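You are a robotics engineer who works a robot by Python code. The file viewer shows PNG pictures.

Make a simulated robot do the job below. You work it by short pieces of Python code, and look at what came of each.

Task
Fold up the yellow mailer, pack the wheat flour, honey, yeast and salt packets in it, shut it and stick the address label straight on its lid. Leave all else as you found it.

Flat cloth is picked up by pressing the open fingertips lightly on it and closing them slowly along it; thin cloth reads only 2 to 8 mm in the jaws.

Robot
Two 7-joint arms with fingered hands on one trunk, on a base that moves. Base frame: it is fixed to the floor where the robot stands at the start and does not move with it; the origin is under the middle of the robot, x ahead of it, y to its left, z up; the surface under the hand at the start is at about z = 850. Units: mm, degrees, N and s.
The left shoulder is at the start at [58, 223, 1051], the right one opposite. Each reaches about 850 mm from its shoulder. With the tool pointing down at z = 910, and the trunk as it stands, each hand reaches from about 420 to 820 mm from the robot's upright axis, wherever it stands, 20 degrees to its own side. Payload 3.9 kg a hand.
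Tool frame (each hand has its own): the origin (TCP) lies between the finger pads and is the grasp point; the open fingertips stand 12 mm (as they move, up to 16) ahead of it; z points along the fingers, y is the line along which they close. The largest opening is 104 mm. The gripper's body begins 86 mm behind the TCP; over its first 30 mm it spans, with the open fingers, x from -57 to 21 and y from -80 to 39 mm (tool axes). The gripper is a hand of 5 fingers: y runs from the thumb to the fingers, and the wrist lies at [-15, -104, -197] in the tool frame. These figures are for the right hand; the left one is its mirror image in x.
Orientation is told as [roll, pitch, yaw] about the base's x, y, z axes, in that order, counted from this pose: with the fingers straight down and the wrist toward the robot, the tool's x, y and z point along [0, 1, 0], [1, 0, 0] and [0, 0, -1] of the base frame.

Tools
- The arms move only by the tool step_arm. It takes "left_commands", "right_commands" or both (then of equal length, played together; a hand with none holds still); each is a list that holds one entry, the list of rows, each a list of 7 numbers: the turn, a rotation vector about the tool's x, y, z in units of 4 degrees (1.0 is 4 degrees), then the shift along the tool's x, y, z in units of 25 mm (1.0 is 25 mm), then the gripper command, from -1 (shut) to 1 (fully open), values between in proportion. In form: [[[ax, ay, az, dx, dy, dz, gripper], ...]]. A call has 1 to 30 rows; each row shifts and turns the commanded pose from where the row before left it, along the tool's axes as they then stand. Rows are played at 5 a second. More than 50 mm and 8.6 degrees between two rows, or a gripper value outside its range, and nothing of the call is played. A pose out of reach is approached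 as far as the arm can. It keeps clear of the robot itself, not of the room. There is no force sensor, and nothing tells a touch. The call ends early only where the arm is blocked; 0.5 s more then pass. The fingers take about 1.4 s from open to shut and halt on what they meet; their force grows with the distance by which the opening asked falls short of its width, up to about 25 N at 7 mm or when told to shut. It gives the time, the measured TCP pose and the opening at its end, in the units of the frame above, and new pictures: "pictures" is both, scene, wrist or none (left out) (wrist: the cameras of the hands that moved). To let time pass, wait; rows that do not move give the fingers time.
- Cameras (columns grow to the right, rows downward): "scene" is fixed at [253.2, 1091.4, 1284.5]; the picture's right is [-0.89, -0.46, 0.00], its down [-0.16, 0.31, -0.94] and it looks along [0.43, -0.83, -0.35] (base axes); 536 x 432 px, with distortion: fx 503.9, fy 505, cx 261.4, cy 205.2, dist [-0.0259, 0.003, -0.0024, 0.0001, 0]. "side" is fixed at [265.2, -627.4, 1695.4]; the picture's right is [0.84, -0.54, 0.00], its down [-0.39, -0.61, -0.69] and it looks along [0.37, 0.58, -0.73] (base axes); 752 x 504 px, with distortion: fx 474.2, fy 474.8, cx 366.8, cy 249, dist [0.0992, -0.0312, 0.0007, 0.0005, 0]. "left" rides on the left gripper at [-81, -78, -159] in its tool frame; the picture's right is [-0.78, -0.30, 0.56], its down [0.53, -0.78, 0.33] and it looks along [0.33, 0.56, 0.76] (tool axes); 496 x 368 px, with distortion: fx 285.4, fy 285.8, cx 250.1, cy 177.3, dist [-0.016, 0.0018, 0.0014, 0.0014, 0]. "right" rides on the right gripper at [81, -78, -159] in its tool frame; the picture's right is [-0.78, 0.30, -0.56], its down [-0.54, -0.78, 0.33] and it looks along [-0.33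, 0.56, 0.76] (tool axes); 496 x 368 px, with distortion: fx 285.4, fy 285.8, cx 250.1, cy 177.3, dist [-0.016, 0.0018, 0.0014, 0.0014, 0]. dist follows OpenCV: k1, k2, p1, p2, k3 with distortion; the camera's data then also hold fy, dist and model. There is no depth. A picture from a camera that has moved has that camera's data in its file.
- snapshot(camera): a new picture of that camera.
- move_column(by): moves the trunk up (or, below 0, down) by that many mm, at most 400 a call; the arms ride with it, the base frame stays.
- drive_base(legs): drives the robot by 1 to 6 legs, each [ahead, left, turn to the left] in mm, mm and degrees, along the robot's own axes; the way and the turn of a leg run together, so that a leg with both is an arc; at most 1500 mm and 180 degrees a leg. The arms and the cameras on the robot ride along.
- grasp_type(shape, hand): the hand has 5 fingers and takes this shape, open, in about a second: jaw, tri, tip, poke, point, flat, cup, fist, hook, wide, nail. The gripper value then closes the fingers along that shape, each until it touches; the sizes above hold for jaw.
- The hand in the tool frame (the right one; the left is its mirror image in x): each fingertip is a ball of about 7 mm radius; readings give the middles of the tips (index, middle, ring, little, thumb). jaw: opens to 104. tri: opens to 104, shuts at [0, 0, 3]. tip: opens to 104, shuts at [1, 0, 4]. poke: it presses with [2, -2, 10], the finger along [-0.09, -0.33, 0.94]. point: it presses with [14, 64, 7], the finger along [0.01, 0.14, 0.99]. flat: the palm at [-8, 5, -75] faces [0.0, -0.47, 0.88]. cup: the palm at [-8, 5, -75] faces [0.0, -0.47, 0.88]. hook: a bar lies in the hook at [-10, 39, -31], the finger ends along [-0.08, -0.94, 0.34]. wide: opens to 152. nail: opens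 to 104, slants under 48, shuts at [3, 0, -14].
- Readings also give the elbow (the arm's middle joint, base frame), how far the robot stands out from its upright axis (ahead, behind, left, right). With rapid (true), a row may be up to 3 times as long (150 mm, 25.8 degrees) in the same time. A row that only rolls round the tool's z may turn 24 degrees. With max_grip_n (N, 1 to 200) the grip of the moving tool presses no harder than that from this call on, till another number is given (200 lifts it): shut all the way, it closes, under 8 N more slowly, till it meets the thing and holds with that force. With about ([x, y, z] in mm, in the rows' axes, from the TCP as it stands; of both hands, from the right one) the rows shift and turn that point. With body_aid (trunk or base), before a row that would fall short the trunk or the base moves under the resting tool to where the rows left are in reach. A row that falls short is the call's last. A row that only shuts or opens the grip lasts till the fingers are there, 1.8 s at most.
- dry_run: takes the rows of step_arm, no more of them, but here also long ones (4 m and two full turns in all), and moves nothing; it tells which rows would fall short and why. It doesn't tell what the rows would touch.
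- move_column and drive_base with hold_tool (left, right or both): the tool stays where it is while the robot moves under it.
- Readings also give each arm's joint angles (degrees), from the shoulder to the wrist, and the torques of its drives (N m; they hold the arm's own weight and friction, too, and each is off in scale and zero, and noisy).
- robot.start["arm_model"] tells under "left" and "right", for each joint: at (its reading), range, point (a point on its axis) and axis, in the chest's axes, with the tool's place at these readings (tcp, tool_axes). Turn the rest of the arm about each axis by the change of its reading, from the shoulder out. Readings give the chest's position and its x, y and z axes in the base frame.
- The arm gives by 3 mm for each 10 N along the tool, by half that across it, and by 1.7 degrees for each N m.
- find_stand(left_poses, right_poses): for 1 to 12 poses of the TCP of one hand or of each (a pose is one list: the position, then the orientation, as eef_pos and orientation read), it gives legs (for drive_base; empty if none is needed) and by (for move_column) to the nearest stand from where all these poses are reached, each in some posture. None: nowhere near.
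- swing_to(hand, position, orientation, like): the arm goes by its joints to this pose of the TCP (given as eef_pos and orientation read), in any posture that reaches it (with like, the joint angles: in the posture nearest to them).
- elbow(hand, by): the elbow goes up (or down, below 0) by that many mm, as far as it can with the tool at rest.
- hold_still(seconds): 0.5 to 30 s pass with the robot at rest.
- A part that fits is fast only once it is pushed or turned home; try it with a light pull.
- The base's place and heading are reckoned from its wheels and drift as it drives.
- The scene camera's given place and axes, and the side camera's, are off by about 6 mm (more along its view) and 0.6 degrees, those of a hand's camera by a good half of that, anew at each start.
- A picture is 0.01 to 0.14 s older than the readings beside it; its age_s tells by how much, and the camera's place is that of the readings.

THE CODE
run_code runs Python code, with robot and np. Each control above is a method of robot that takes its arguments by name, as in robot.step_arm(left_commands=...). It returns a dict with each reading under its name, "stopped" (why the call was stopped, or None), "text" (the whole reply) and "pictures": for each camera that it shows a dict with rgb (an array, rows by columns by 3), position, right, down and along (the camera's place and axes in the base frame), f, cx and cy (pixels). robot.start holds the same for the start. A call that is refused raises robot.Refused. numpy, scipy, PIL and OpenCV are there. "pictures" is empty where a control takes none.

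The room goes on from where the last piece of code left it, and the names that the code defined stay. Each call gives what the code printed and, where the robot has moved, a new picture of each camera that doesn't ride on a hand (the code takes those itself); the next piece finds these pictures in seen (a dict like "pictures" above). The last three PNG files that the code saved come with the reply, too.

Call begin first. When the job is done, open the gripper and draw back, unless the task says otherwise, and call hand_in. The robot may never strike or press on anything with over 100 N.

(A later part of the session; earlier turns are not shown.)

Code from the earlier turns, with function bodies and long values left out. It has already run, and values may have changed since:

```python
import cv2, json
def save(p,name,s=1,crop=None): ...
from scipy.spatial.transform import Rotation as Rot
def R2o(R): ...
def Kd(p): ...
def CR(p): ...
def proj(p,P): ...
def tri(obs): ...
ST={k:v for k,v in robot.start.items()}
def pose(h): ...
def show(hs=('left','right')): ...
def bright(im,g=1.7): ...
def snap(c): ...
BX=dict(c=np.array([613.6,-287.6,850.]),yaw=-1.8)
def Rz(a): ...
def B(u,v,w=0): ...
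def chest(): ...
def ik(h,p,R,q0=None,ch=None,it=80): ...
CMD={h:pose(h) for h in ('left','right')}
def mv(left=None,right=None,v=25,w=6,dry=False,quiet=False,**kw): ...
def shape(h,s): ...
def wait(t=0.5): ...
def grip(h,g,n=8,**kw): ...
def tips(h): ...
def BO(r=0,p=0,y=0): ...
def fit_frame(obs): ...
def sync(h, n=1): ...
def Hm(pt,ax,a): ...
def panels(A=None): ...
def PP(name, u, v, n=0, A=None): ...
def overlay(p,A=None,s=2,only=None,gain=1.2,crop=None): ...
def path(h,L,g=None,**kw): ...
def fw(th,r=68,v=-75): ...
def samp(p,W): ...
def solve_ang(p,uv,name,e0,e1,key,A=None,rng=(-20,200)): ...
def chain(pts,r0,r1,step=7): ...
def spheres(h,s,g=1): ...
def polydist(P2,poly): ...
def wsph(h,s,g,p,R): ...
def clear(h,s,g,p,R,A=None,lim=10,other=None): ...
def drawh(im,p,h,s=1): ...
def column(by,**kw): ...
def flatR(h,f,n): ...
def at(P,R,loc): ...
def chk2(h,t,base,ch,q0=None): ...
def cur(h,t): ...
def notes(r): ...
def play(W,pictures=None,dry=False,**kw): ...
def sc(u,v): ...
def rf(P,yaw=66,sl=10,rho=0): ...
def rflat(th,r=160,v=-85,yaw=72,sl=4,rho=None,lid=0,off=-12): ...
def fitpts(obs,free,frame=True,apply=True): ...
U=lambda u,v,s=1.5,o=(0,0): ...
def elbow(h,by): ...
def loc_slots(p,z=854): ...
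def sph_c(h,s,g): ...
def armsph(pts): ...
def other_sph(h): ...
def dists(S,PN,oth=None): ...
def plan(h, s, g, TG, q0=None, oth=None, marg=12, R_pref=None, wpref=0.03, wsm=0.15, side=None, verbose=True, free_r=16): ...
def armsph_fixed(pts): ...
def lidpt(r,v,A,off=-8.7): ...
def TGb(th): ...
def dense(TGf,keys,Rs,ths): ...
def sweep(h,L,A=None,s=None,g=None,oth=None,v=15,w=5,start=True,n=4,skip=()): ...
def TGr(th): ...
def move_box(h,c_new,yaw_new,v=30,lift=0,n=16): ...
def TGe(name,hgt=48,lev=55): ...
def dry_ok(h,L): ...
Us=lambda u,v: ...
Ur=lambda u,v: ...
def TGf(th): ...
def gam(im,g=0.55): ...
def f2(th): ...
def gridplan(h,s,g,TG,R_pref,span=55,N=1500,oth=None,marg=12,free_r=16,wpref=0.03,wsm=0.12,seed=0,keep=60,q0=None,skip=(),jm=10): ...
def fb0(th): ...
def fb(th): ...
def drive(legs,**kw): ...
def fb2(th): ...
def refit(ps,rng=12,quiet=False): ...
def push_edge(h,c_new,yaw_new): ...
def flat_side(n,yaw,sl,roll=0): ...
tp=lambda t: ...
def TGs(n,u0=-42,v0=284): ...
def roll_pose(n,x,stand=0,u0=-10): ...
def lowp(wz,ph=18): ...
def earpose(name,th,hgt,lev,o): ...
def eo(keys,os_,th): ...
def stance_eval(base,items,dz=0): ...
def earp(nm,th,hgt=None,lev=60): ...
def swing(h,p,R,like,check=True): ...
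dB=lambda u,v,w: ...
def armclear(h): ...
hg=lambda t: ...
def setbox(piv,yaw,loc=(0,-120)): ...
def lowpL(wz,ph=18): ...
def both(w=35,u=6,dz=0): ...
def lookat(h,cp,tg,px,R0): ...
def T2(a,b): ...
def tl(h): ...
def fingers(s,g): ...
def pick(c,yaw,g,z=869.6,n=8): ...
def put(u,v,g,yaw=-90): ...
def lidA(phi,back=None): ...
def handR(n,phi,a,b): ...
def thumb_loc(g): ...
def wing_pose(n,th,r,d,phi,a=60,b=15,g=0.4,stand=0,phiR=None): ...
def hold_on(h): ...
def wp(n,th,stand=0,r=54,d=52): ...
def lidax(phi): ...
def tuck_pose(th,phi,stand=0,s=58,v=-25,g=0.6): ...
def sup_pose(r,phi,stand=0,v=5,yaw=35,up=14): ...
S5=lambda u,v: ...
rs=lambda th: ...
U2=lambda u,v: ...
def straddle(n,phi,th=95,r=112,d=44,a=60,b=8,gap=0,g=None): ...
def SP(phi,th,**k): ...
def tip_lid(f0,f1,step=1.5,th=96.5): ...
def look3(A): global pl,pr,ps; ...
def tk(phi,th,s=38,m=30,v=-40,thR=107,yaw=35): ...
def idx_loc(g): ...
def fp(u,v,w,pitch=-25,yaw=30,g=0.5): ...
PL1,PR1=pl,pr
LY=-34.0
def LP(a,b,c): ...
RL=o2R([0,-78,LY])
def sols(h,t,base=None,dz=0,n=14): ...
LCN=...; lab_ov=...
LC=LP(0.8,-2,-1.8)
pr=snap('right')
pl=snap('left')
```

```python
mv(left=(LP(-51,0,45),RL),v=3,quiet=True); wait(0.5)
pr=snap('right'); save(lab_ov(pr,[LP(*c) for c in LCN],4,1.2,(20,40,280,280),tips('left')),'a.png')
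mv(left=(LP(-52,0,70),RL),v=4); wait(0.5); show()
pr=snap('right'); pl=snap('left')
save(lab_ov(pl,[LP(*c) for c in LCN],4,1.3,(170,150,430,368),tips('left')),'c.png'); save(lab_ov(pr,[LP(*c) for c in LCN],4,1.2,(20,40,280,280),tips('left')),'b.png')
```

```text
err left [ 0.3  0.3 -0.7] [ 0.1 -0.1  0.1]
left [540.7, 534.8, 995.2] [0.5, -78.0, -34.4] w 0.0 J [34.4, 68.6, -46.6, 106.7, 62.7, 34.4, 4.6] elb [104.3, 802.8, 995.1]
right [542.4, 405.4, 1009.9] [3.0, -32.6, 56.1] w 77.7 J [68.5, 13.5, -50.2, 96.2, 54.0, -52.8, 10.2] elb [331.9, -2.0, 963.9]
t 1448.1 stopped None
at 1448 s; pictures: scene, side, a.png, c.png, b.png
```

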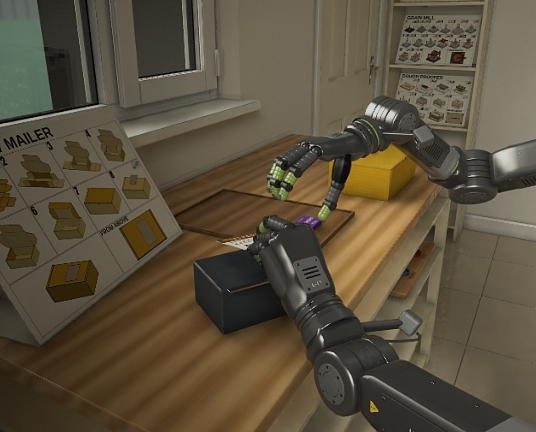

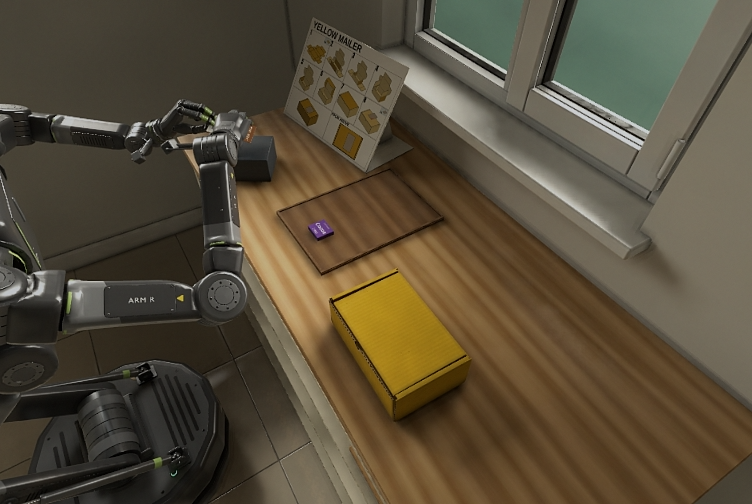

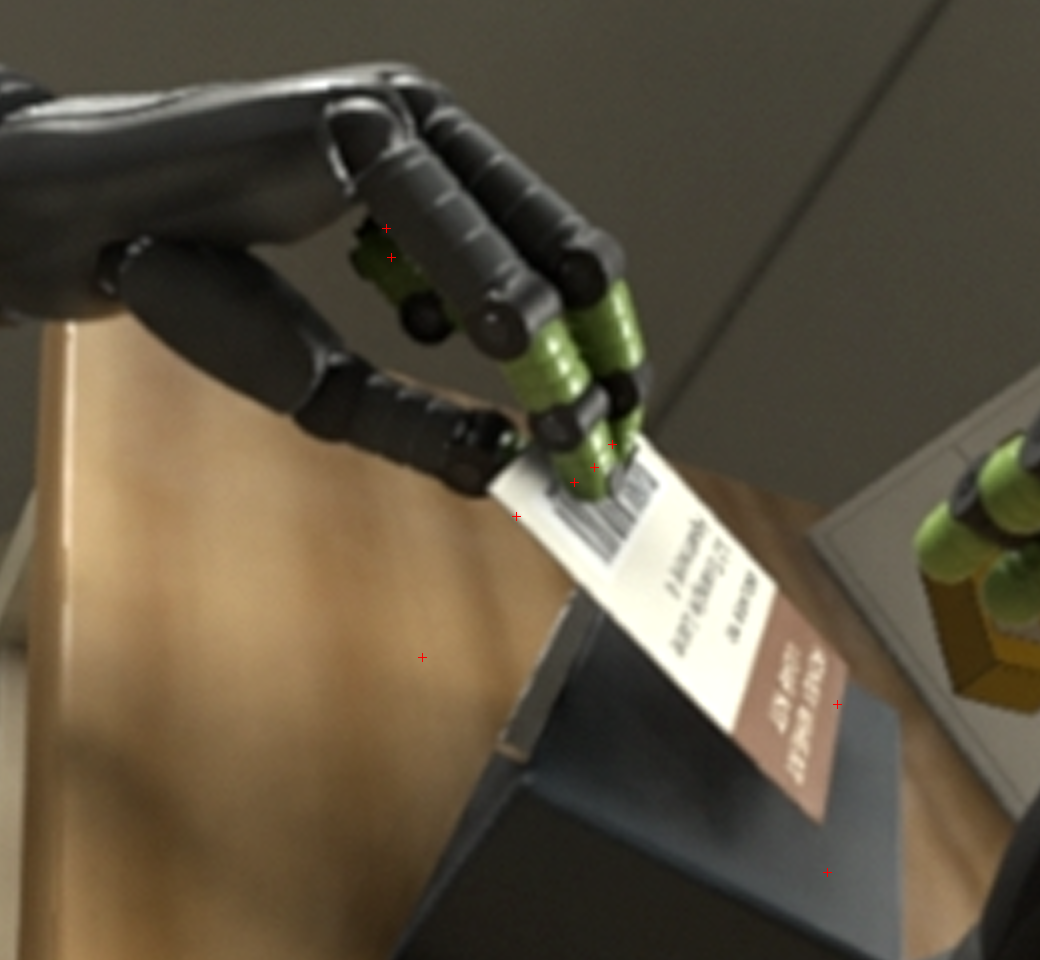

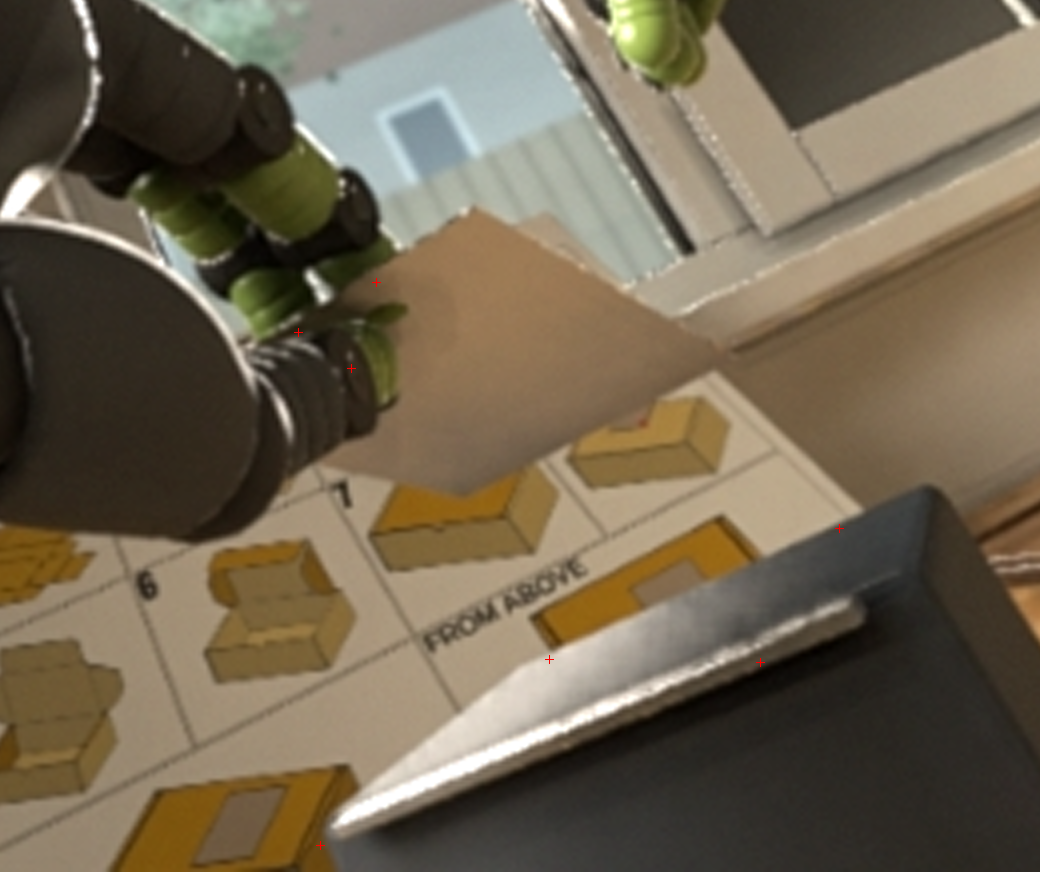

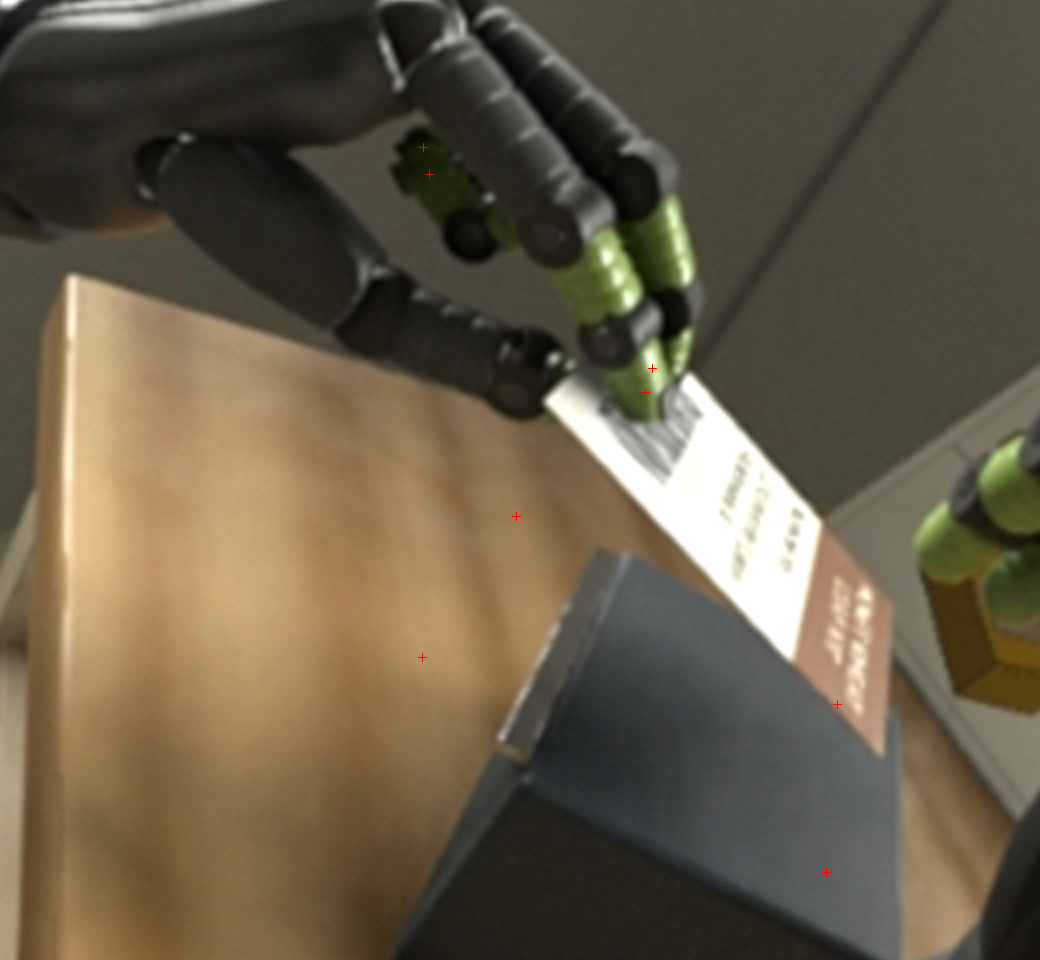

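```python
from scipy.optimize import least_squares
LPT={'FL':(56.7,37.7,0),'FR':(56.7,-37.7,0),'NR':(-56.7,-37.7,0),'NL':(-56.7,37.7,0),'HL':(56.7-32.3,37.7,0),'HR':(56.7-32.3,-37.7,0)}
def labfit(obs,c0,R0_):
    def f(x):
        R=R0_@Rot.from_rotvec(x[3:]).as_matrix(); return np.concatenate([proj(p,(c0+x[:3]+R@np.array(LPT[k]))[None])[0]-uv for p,k,uv in obs])
    r=least_squares(f,np.zeros(6)); print('res',r.fun.round(1)); return c0+r.x[:3],R0_@Rot.from_rotvec(r.x[3:]).as_matrix()
print([(Rz(-LY)@(tri([(PL1,U(*a,6,(260,45))),(PR1,U(*b,6,(85,130)))])[0]-LC)).round(1) for a,b in (((250,577),(660,233)),((640,333),(552,540)))])
obs=[(pl,k,U(*a,4,(170,150))) for k,a in (('NR',(470,208)),('FR',(735,360)),('FL',(463,496)))]+[(pr,k,U(*a,4,(20,40))) for k,a in (('NR',(543,403)),('FR',(882,757)),('FL',(893,603)),('HR',(795,660)),('HL',(823,522)))]
c,R=labfit(obs,LP(0,0,55),Rz(LY)); print(c,Rot.from_matrix(R).as_euler('xyz',degrees=True))
p,Rt=pose('left'); LH=(Rt.T@(c-p),Rt.T@R); print(LH[0].round(1),LH[1].round(3)); print([(k,(LH[0]+LH[1]@np.array(v)).round(1)) for k,v in LPT.items()])
print(tl('left'))
```

```text
[array([22.1, 40.2,  2.2]), array([ 22.8, -36. ,   0.9])]
res [ 0.6  0.2 -0.  -0.2 -0.2  0.1  0.3 -0.8 -0.4 -1.   0.  -0.2 -0.2  0.7
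  0.5  0.8]
[577.87064035 510.57508461 982.02559164] [  0.95771998  15.75829531 -36.38546746]
[ 0.6 -3.7 46.1] [[-0.042  0.999 -0.027]
 [-0.066  0.024  0.998]
 [ 0.997  0.044  0.065]]
[('FL', array([ 35.9,  -6.5, 104.3])), ('FR', array([-39.4,  -8.3, 101. ])), ('NR', array([-34.7,  -0.8, -12. ])), ('NL', array([40.6,  1. , -8.7])), ('HL', array([37.2, -4.4, 72.1])), ('HR', array([-38.1,  -6.2,  68.8]))]
[[-8, 5, 4], [9, 4, 3], [25, -5, -65], [37, -6, -71], [1, -6, 3]]
at 1448 s; pictures: none, as the robot has not moved
```

```python
mv(left=(LP(-52,0,115),RL),v=8,quiet=True)
V0=-19.0; WL=82.3
def Ry(a): return Rot.from_euler('y',a,degrees=True).as_matrix()
def labpose(th,gap=0,du=0,dv=0,dyaw=0):
    R=Rz(BX['yaw']+dyaw)@Ry(th); return B(56.7+du,V0+dv,WL+gap)-R@np.array([56.7,0,0]),R
def handfor(c,R):
    Rt=R@LH[1].T; return c-Rt@LH[0],Rt
def pk(u,v,w,pitch=-28,yaw=65):
    R=BO(0,pitch,yaw); return B(u,v,w+7)-R@np.array([2.6,0.3,3.4]),R
L1=handfor(*labpose(16)); print(L1[0].round(1),R2o(L1[1]).round(1)); L2=(L1[0]+dB(-60,0,10),L1[1]); L0=handfor(*labpose(16,70))
items=[('L0','left',L0),('L1','left',L1),('L2','left',L2),('Rf','right',pk(50,V0,83)),('Rfl','right',pk(45,V0+28,83)),('Rn','right',pk(-45,V0-28,83))]
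def ev(base,dz=0):
    ch=chest(); bx,by,bh=ST['robot x, y, heading']; Rb=Rz(base[2]-bh); c=(Rb@(ch[0]-[bx,by,0])+[base[0],base[1],dz],Rb@ch[1]); qs={h:np.array(ST[h+'_joint angles'],float) for h in CMD}; out=[]
    for nm,h,t in items:
        q,e,ea,m,pts=ik(h,t[0],t[1],q0=qs[h],ch=c,it=50); qs[h]=q; out.append((nm,round(m-3*e),int(q[3])))
        if nm in('L1','Rf'): out.append((q.round().astype(int).tolist(),pts[3].round().astype(int).tolist()))
    return out
for base in ((0,-350,0),(0,-450,0),(-40,-380,0),(0,-350,15),(0,-420,15),(30,-450,25),(0,-300,10)):
    print(base,ev(base))
```

```text
[ 554.  -245.6  962.8] [ -3.8 -77.7   3.4]
(0, -350, 0) [('L0', 23, 120), ('L1', 31, 113), ([26, 24, -45, 113, 106, 49, -93], [154, -4, 821]), ('L2', 19, 125), ('Rf', 32, 62), ([75, 9, -54, 63, 81, -46, -28], [344, -604, 996]), ('Rfl', 29, 60), ('Rn', 46, 93)]
(0, -450, 0) [('L0', 20, 124), ('L1', 27, 116), ([23, 41, -39, 117, 109, 47, -80], [125, -20, 862]), ('L2', 15, 128), ('Rf', 18, 46), ([81, -5, -62, 47, 83, -38, -27], [352, -624, 1029]), ('Rfl', 14, 41), ('Rn', 34, 83)]
(-40, -380, 0) [('L0', 30, 114), ('L1', 37, 107), ([30, 26, -42, 107, 107, 45, -87], [129, -23, 833]), ('L2', 24, 120), ('Rf', 21, 39), ([80, -2, -52, 40, 88, -45, -42], [314, -571, 1028]), ('Rfl', 17, 35), ('Rn', 39, 80)]
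(0, -350, 15) [('L0', 36, 108), ('L1', 35, 101), ([36, 12, -56, 102, 105, 44, -88], [128, -26, 829]), ('L2', 29, 114), ('Rf', 53, 82), ([66, 30, -46, 82, 72, -47, -14], [381, -632, 970]), ('Rfl', 50, 80), ('Rn', 36, 108)]
(0, -420, 15) [('L0', 33, 111), ('L1', 39, 104), ([36, 22, -52, 105, 107, 39, -82], [106, -46, 840]), ('L2', 26, 117), ('Rf', 44, 75), ([70, 21, -51, 75, 66, -45, -9], [394, -648, 980]), ('Rfl', 41, 72), ('Rn', 42, 102)]
(30, -450, 25) [('L0', 34, 109), ('L1', 41, 103), ([39, 20, -57, 103, 106, 35, -78], [89, -68, 846]), ('L2', 28, 116), ('Rf', 53, 90), ([64, 32, -46, 91, 54, -48, 7], [449, -676, 963]), ('Rfl', 52, 87), ('Rn', 30, 114)]
(0, -300, 10) [('L0', 34, 108), ('L1', 33, 101), ([35, 10, -57, 102, 104, 49, -93], [152, -6, 822]), ('L2', 30, 114), ('Rf', 52, 79), ([66, 29, -45, 80, 78, -50, -22], [357, -608, 969]), ('Rfl', 49, 78), ('Rn', 38, 106)]
at 1450 s; pictures: scene, side
```

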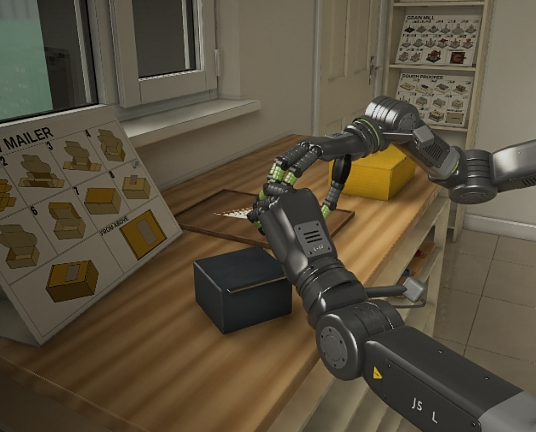

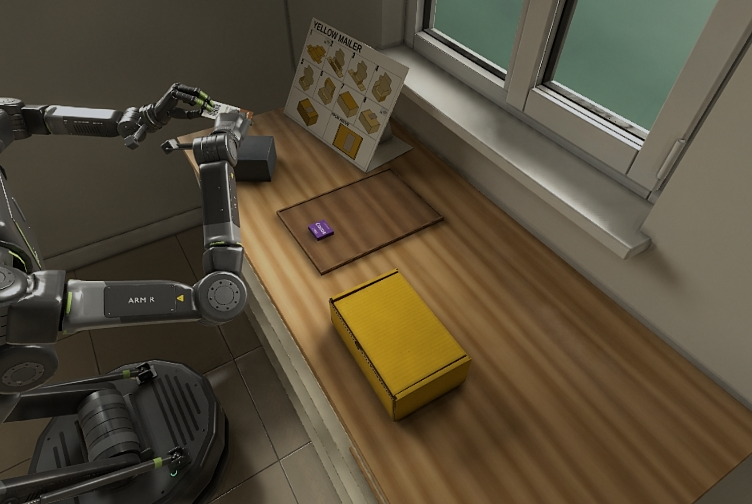

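```python
mv(right=([560,300,1070],[0,-28,50]),v=20,quiet=True); mv(right=([600,150,1075],[0,-28,45]),v=20,quiet=True); shape('right','poke')
drive([[10,-688,0],[0,0,17.5]])
for h in CMD: CMD[h]=pose(h)
show(); print(tl('right'),tl('left'))
pl=snap('left'); p,Rt=pose('left')
def labnow():
    p,Rt=pose('left'); return p+Rt@LH[0],Rt@LH[1]
def labC(c,R): return [c+R@np.array(v) for v in LPT.values()]
save(lab_ov(pl,labC(*labnow()),4,1.3,(170,150,430,368)),'a.png')
```

```text
left cmd err [ 5.4 -1.9 -1.4]
right cmd err [ 3.5 -1.8 -1.6]
base [16.8, -414.6, 18.5]
left [457.4, -5.7, 1039.5] [0.4, -77.9, -16.3] w 0.0 J [36.4, 70.7, -42.9, 110.2, 66.8, 29.1, 4.1] elb [-46.6, 120.0, 1008.9]
right [630.9, -353.0, 1073.4] [0.2, -28.0, 63.2] w 0.0 J [72.1, 39.1, -35.3, 95.5, 75.1, -64.0, -3.3] elb [423.3, -723.1, 1013.8]
t 1461.0 stopped None
[[1, 1, 3], [-8, -4, -47], [-25, -7, -56], [-38, -8, -62], [6, -3, -41]] [[-8, 5, 4], [9, 4, 3], [25, -5, -65], [37, -6, -71], [0, -6, 2]]
at 1461 s; pictures: scene, side, a.png
```

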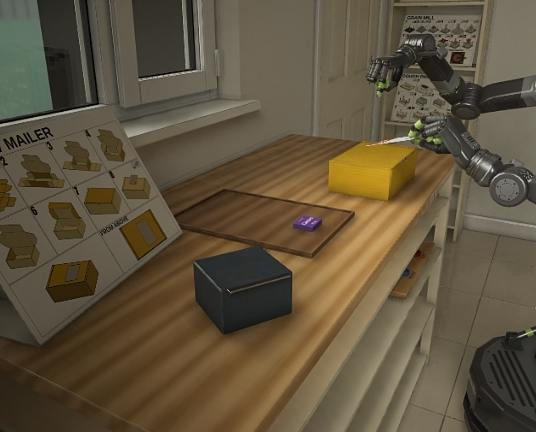

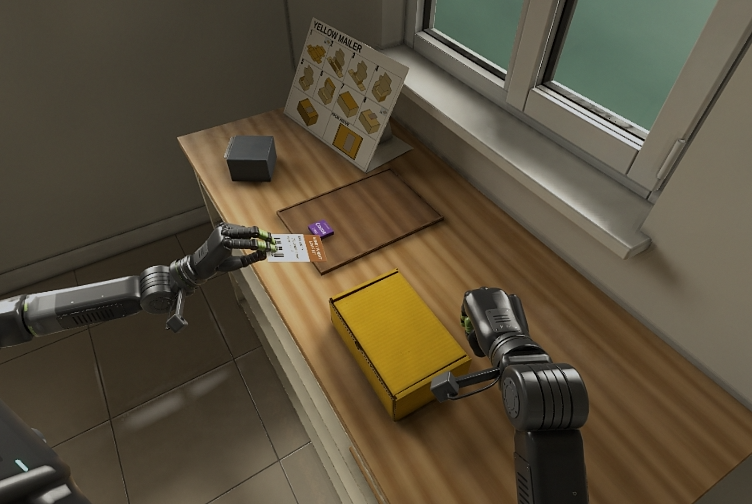

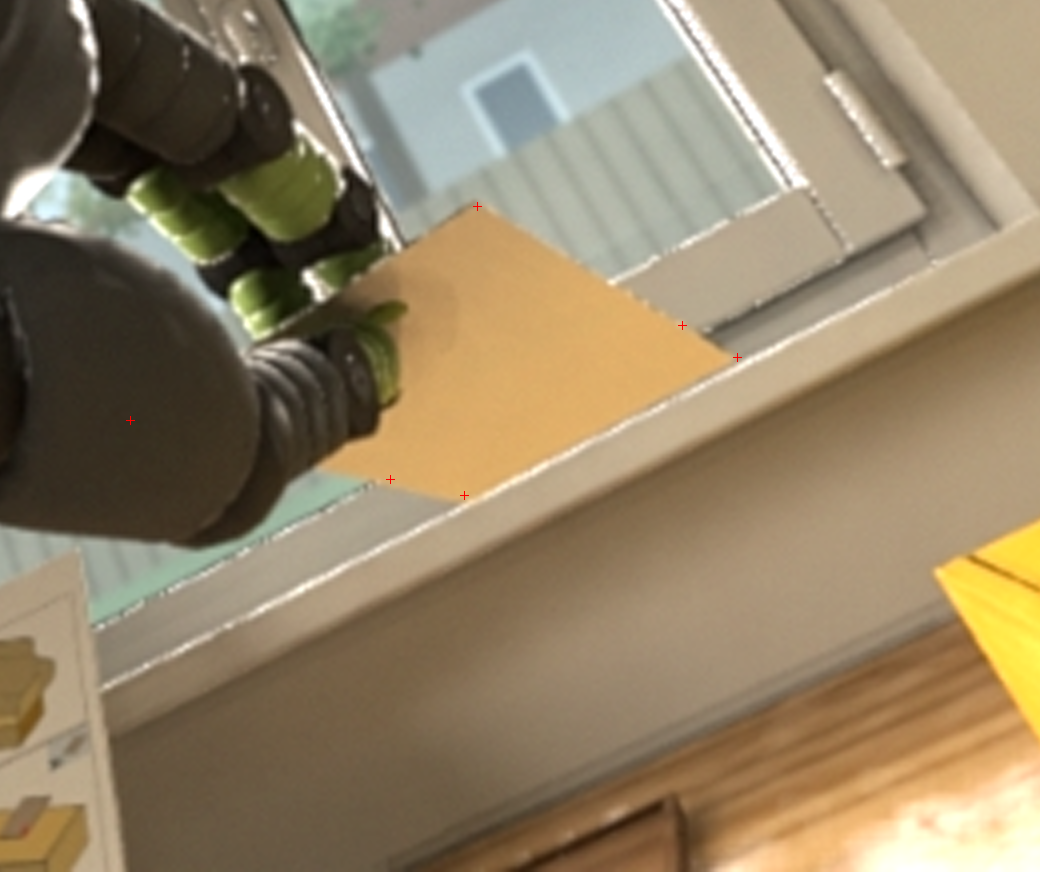

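```python
tR=lookat('right',B(-60,-110,360),B(0,0,82),(160,170),(0,-20,55)); print(R2o(tR[1]).round(),cur('right',tR)); sweep('right',[tR])
mv(right=tR,v=15,w=5); wait(0.6); pr=snap('right'); PRa=pr
save(overlay(pr,s=3,only=['lid','tL','tR'],crop=(0,0,350,368)),'a.png')
def orthoB(p,w,ur=(-100,100),vr=(-140,140),s=4,gain=1.3):
    us=np.arange(ur[1],ur[0],-1/s)-0.5/s; vs=np.arange(vr[1],vr[0],-1/s)-0.5/s; Ug,Vg=np.meshgrid(us,vs,indexing='ij')
    P=np.c_[Ug.ravel(),Vg.ravel(),np.full(Ug.size,w)]@Rz(BX['yaw']).T+BX['c']; c=(P-np.array(p['position']))@CR(p).T
    Kc,d=Kd(p); zz=np.maximum(c[:,2],1e-3); a=c[:,0]/zz; b=c[:,1]/zz; r2=a*a+b*b; k=1+d[0]*r2+d[1]*r2*r2
    u=Kc[0,0]*(a*k+2*d[2]*a*b+d[3]*(r2+2*a*a))+Kc[0,2]; v=Kc[1,1]*(b*k+d[2]*(r2+2*b*b)+2*d[3]*a*b)+Kc[1,2]; bad=(c[:,2]<1)|(r2>2); u[bad]=-10
    return cv2.remap(np.ascontiguousarray(bright(p['rgb'],gain)),u.reshape(Ug.shape).astype(np.float32),v.reshape(Ug.shape).astype(np.float32),cv2.INTER_CUBIC)
save(orthoB(pr,82.5),'b.png')
```

```text
[ 5.  3. 57.] r [ 625. -312. 1042.] e0/0 m37 q[101.  58. -72.  91.  89. -78.  16.] elb[ 494. -667. 1127.] wr[ 601. -408. 1243.]
sweep right [(95.1, 'lid', 'index', 0)]
  err right [ 0.8 -0.6  0.2] [-0.2 -0.1  0.2]
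at 1464 s; pictures: scene, side, a.png, b.png
```

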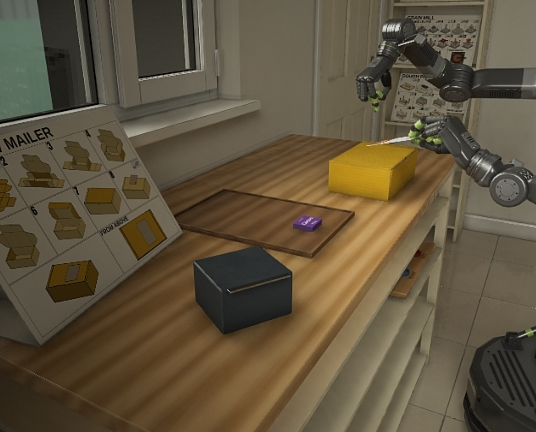

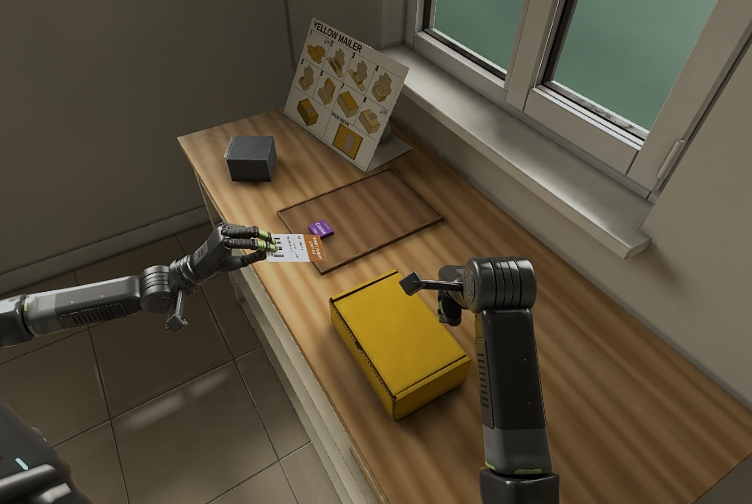

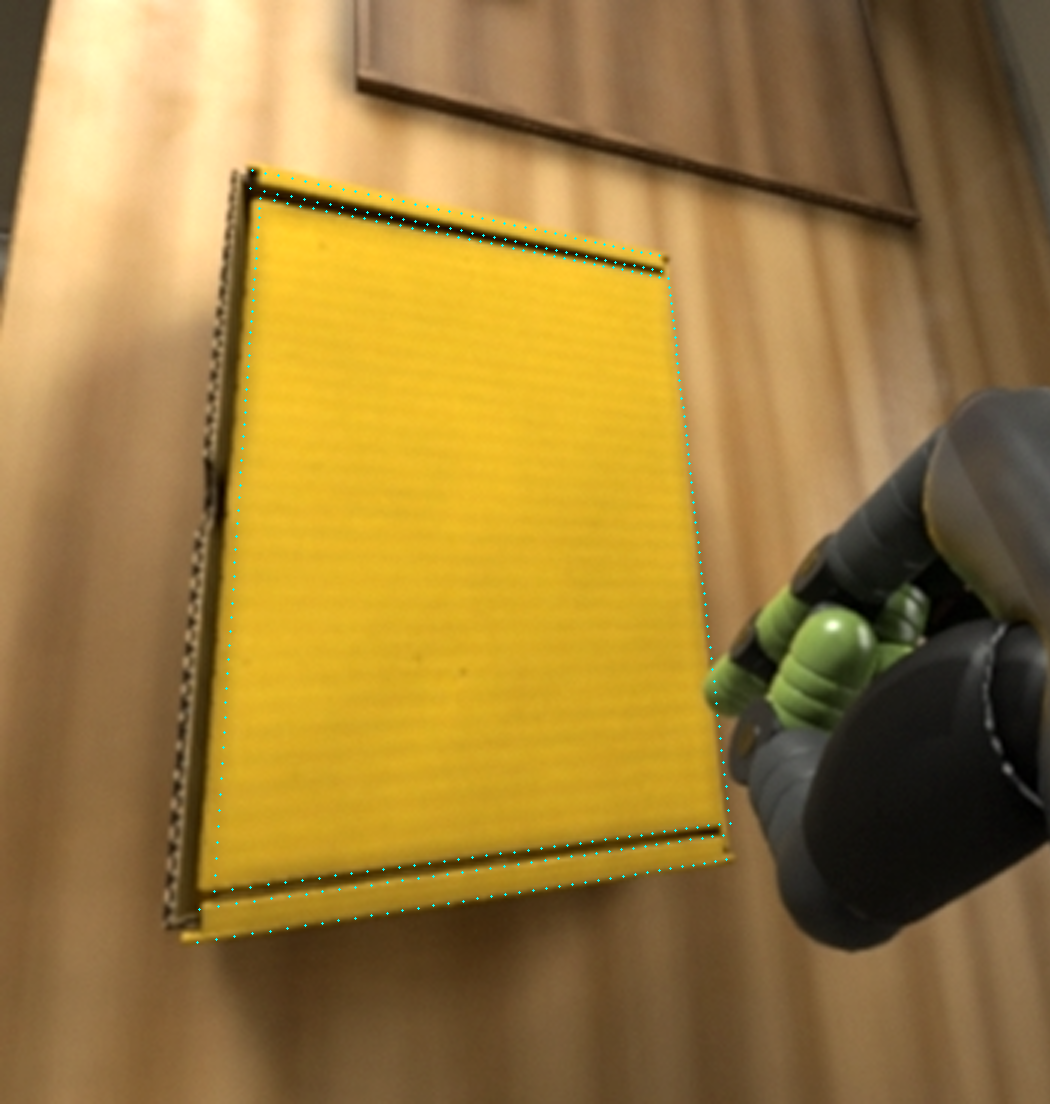

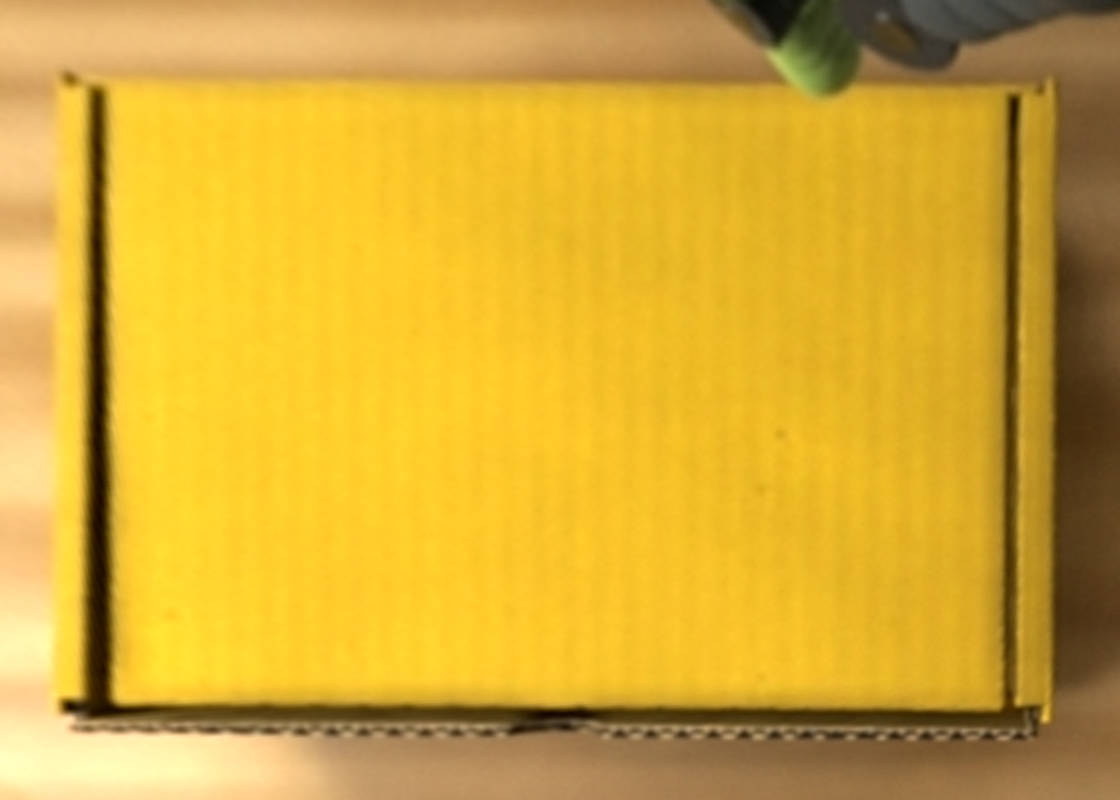

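```python
BX['c'][:]=B(1.1,1.1,0); BX['yaw']-=0.5
tR=lookat('right',B(-10,-190,300),B(10,-19,90),(160,170),(0,-30,75)); print(R2o(tR[1]).round(),cur('right',tR)); sweep('right',[tR])
L0=handfor(*labpose(16,75)); L1=handfor(*labpose(16,40))
print(cur('left',L0)); mv(right=tR,v=15,w=5); sweep('left',[L0,L1])
mv(left=L0,v=15,w=3,dry=True)
```

```text
[  6. -12.  78.] r [ 663. -320. 1005.] e0/0 m43 q[ 74.  58. -43.  83.  97. -72. -21.] elb[ 488. -676. 1048.] wr[ 667. -466. 1174.]
sweep right [(58.2, 'lid', 'index', 0), (59.2, 'back', 'index', 0), (61.9, 'wR', 'index', 0), (63.7, 'iR', 'index', 0)]
l [ 555. -244. 1038.] e0/0 m29 q[ 57.   6. -70.  98. 123.  39. -85.] elb[111. -43. 904.] wr[ 340. -227.  978.]
  err right [ 0.1 -0.8  0. ] [-0.2 -0.2  0.1]
sweep left [(40.4, 'front', 'thumb', 1), (42.6, 'lid', 'thumb', 1), (42.6, 'tuck', 'thumb', 1), (70.4, 'obst5', 'wrist', 1)]
every row is in reach
left fingertips at the last pose, as now bent (base frame): [[559.0, -251.0, 1042.0], [558.0, -234.0, 1042.0], [490.0, -217.0, 1046.0], [484.0, -205.0, 1047.0], [555.0, -243.0, 1031.0]]
at 1465 s; pictures: scene, side
```

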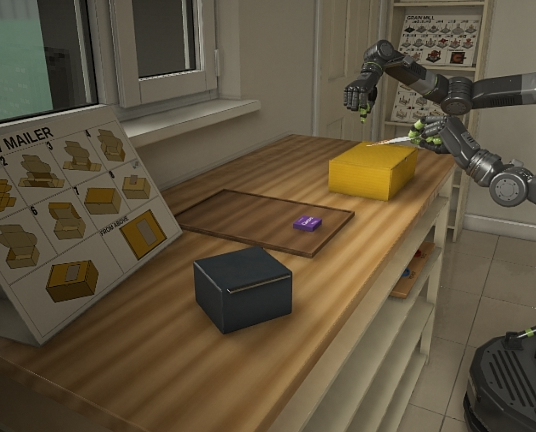

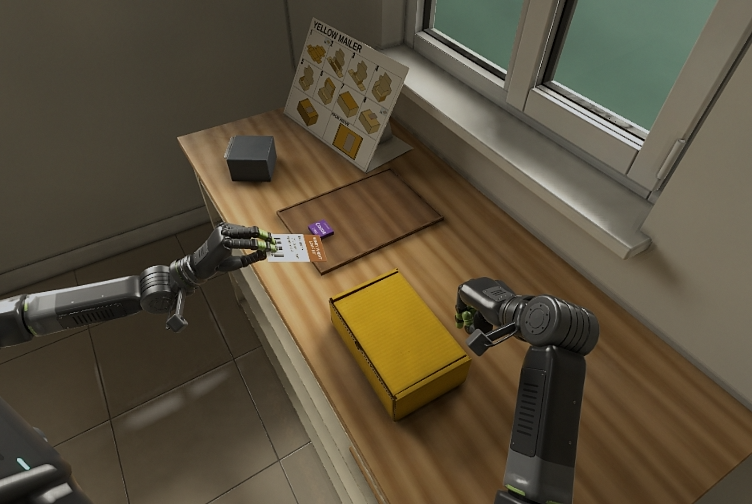

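```python
mv(right=(CMD['right'][0]+[5,-20,5],None),quiet=True)
mv(left=L0,v=12,w=3,quiet=True); mv(left=L1,v=8); wait(0.6); show()
def look2(sr=3,cr=(0,0,350,368)):
    global pr,pl
    pr=snap('right'); pl=snap('left'); C=labC(*labnow())
    im=overlay(pr,s=sr,only=['lid'],gain=1.1)
    for u,v in (proj(pr,np.array(C))+.5)*sr-.5: cv2.drawMarker(im,(int(round(u)),int(round(v))),(255,0,0),cv2.MARKER_CROSS,9,1)
    for u,v in (proj(pr,np.array([B(a,V0+b,WL) for a,b,_ in LCN]))+.5)*sr-.5: cv2.drawMarker(im,(int(round(u)),int(round(v))),(0,0,255),cv2.MARKER_TILTED_CROSS,9,1)
    save(im[cr[1]*sr:cr[3]*sr,cr[0]*sr:cr[2]*sr],'a.png')
    im=overlay(pl,s=3,only=['lid','front'],gain=1.1)
    for u,v in (proj(pl,np.array(C))+.5)*3-.5: cv2.drawMarker(im,(int(round(u)),int(round(v))),(255,0,0),cv2.MARKER_CROSS,9,1)
    save(im[390:,450:],'b.png')
look2()
```

```text
err left [-0.4  1.2  0.1] [ 0.2  0.1 -0.1]
left [554.6, -243.0, 1002.8] [-2.7, -77.7, 1.8] w 0.0 J [43.8, 24.4, -59.6, 111.1, 118.1, 45.2, -88.7] elb [132.6, -13.9, 871.3]
right [666.9, -342.8, 1008.9] [5.4, -11.7, 78.2] w 0.0 J [81.3, 25.7, -39.6, 61.3, 86.1, -81.7, -32.1] elb [448.5, -643.3, 1043.5]
t 1473.2 stopped None
at 1473 s; pictures: scene, side, a.png, b.png
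```

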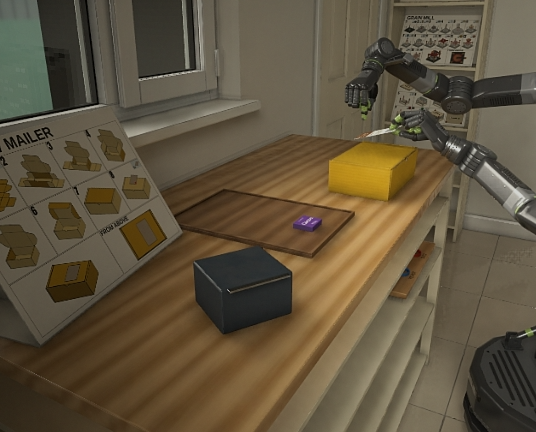

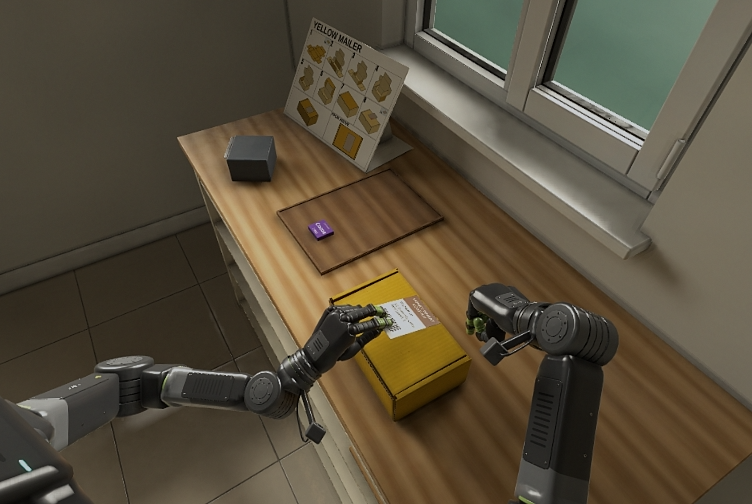

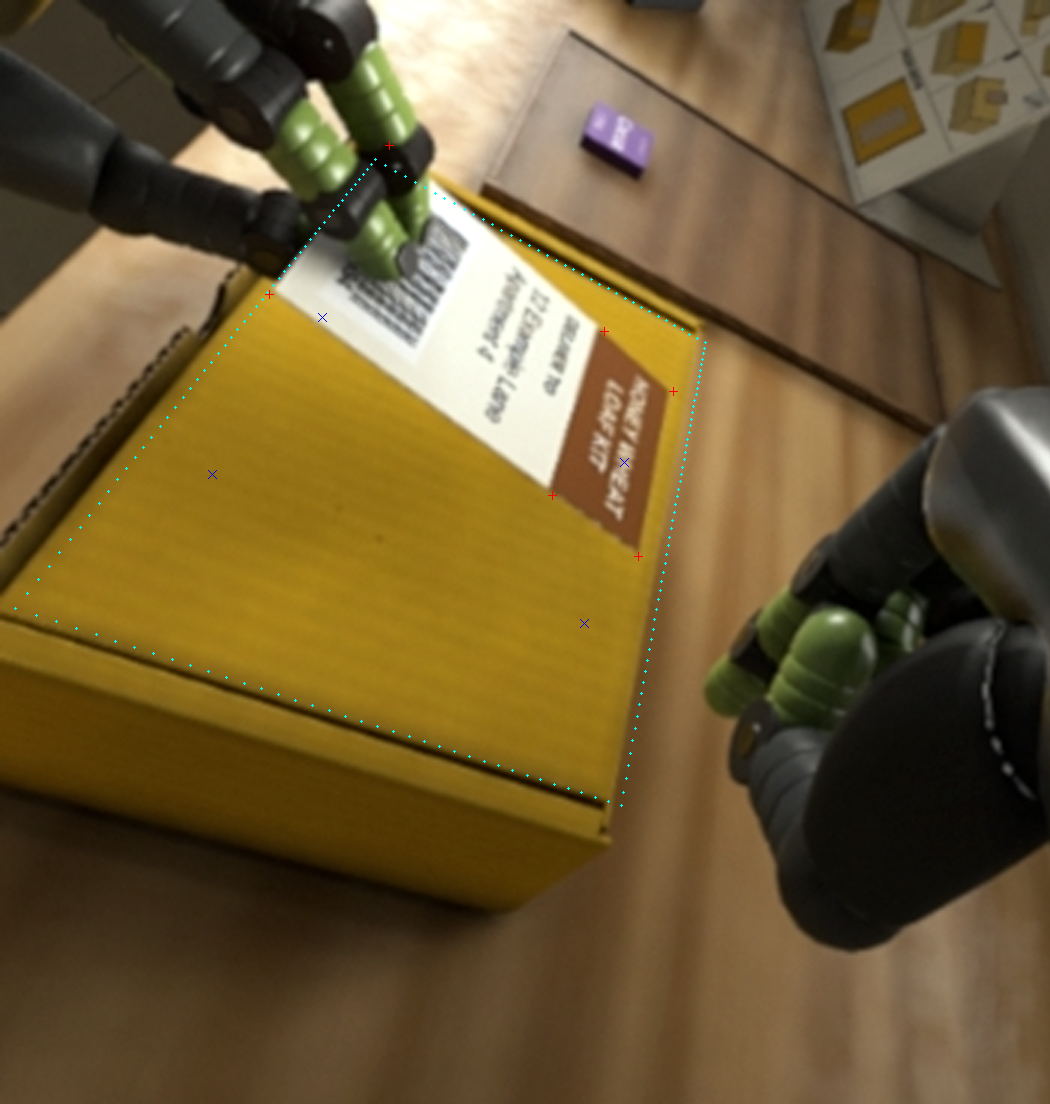

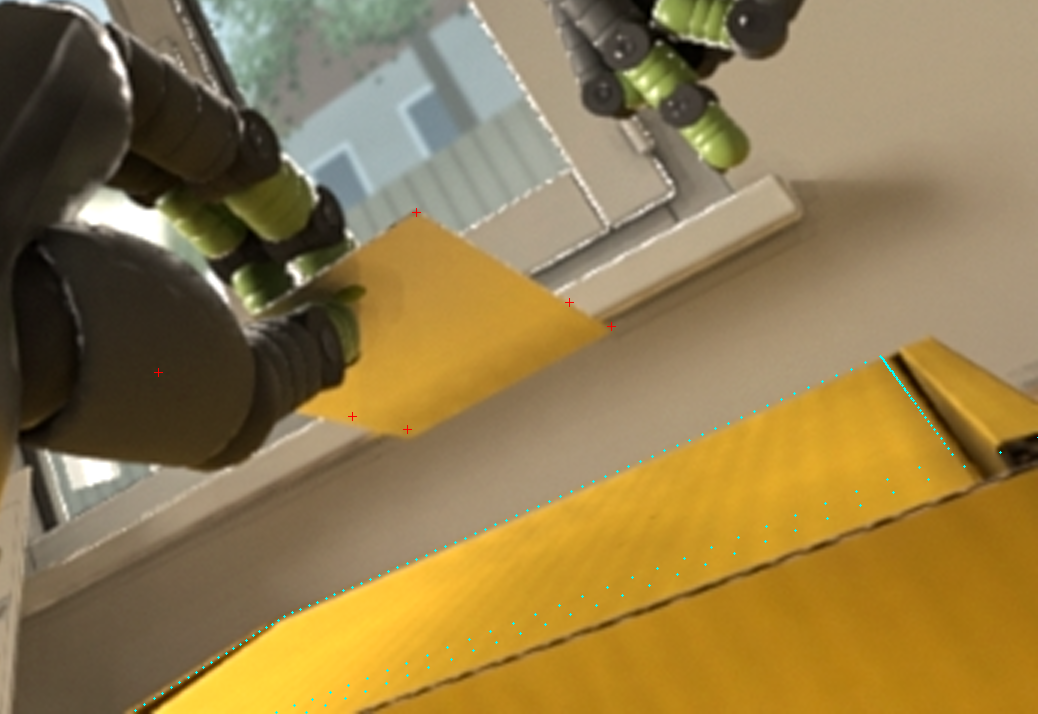

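```python
L1=handfor(*labpose(16,6)); sweep('left',[L1])
tR=lookat('right',B(-5,-150,300),B(10,-19,90),(160,170),(0,-30,75)); print(cur('right',tR))
mv(left=L1,v=5); mv(right=tR,v=10); wait(0.6); show(); look2()
save(orthoB(pr,82.5),'c.png')
```

```text
sweep left [(7.8, 'front', 'thumb', 0), (10.3, 'lid', 'thumb', 0), (10.3, 'tuck', 'thumb', 0), (47.6, 'obst5', 'wrist', 0)]
r [ 667. -299.  992.] e0/0 m40 q[ 83.  53. -55.  78.  95. -75. -19.] elb[ 502. -647. 1068.] wr[ 675. -424. 1178.]
  err left [-0.2  2.   0.8] [ 0.2  0.2 -0.1]
  err right [ 0.3 -0.9  0.5] [-0.1 -0.1  0.1]
left [553.8, -243.1, 969.3] [-2.8, -77.6, 1.7] w 0.0 J [40.7, 24.2, -60.4, 107.5, 109.9, 44.2, -81.6] elb [118.0, -22.4, 860.3]
right [667.1, -300.7, 992.8] [5.5, -4.6, 77.9] w 0.0 J [85.6, 17.7, -44.6, 52.2, 81.2, -82.7, -31.1] elb [449.9, -596.5, 1063.2]
t 1477.4 stopped None
at 1477 s; pictures: scene, side, a.png, b.png, c.png
```

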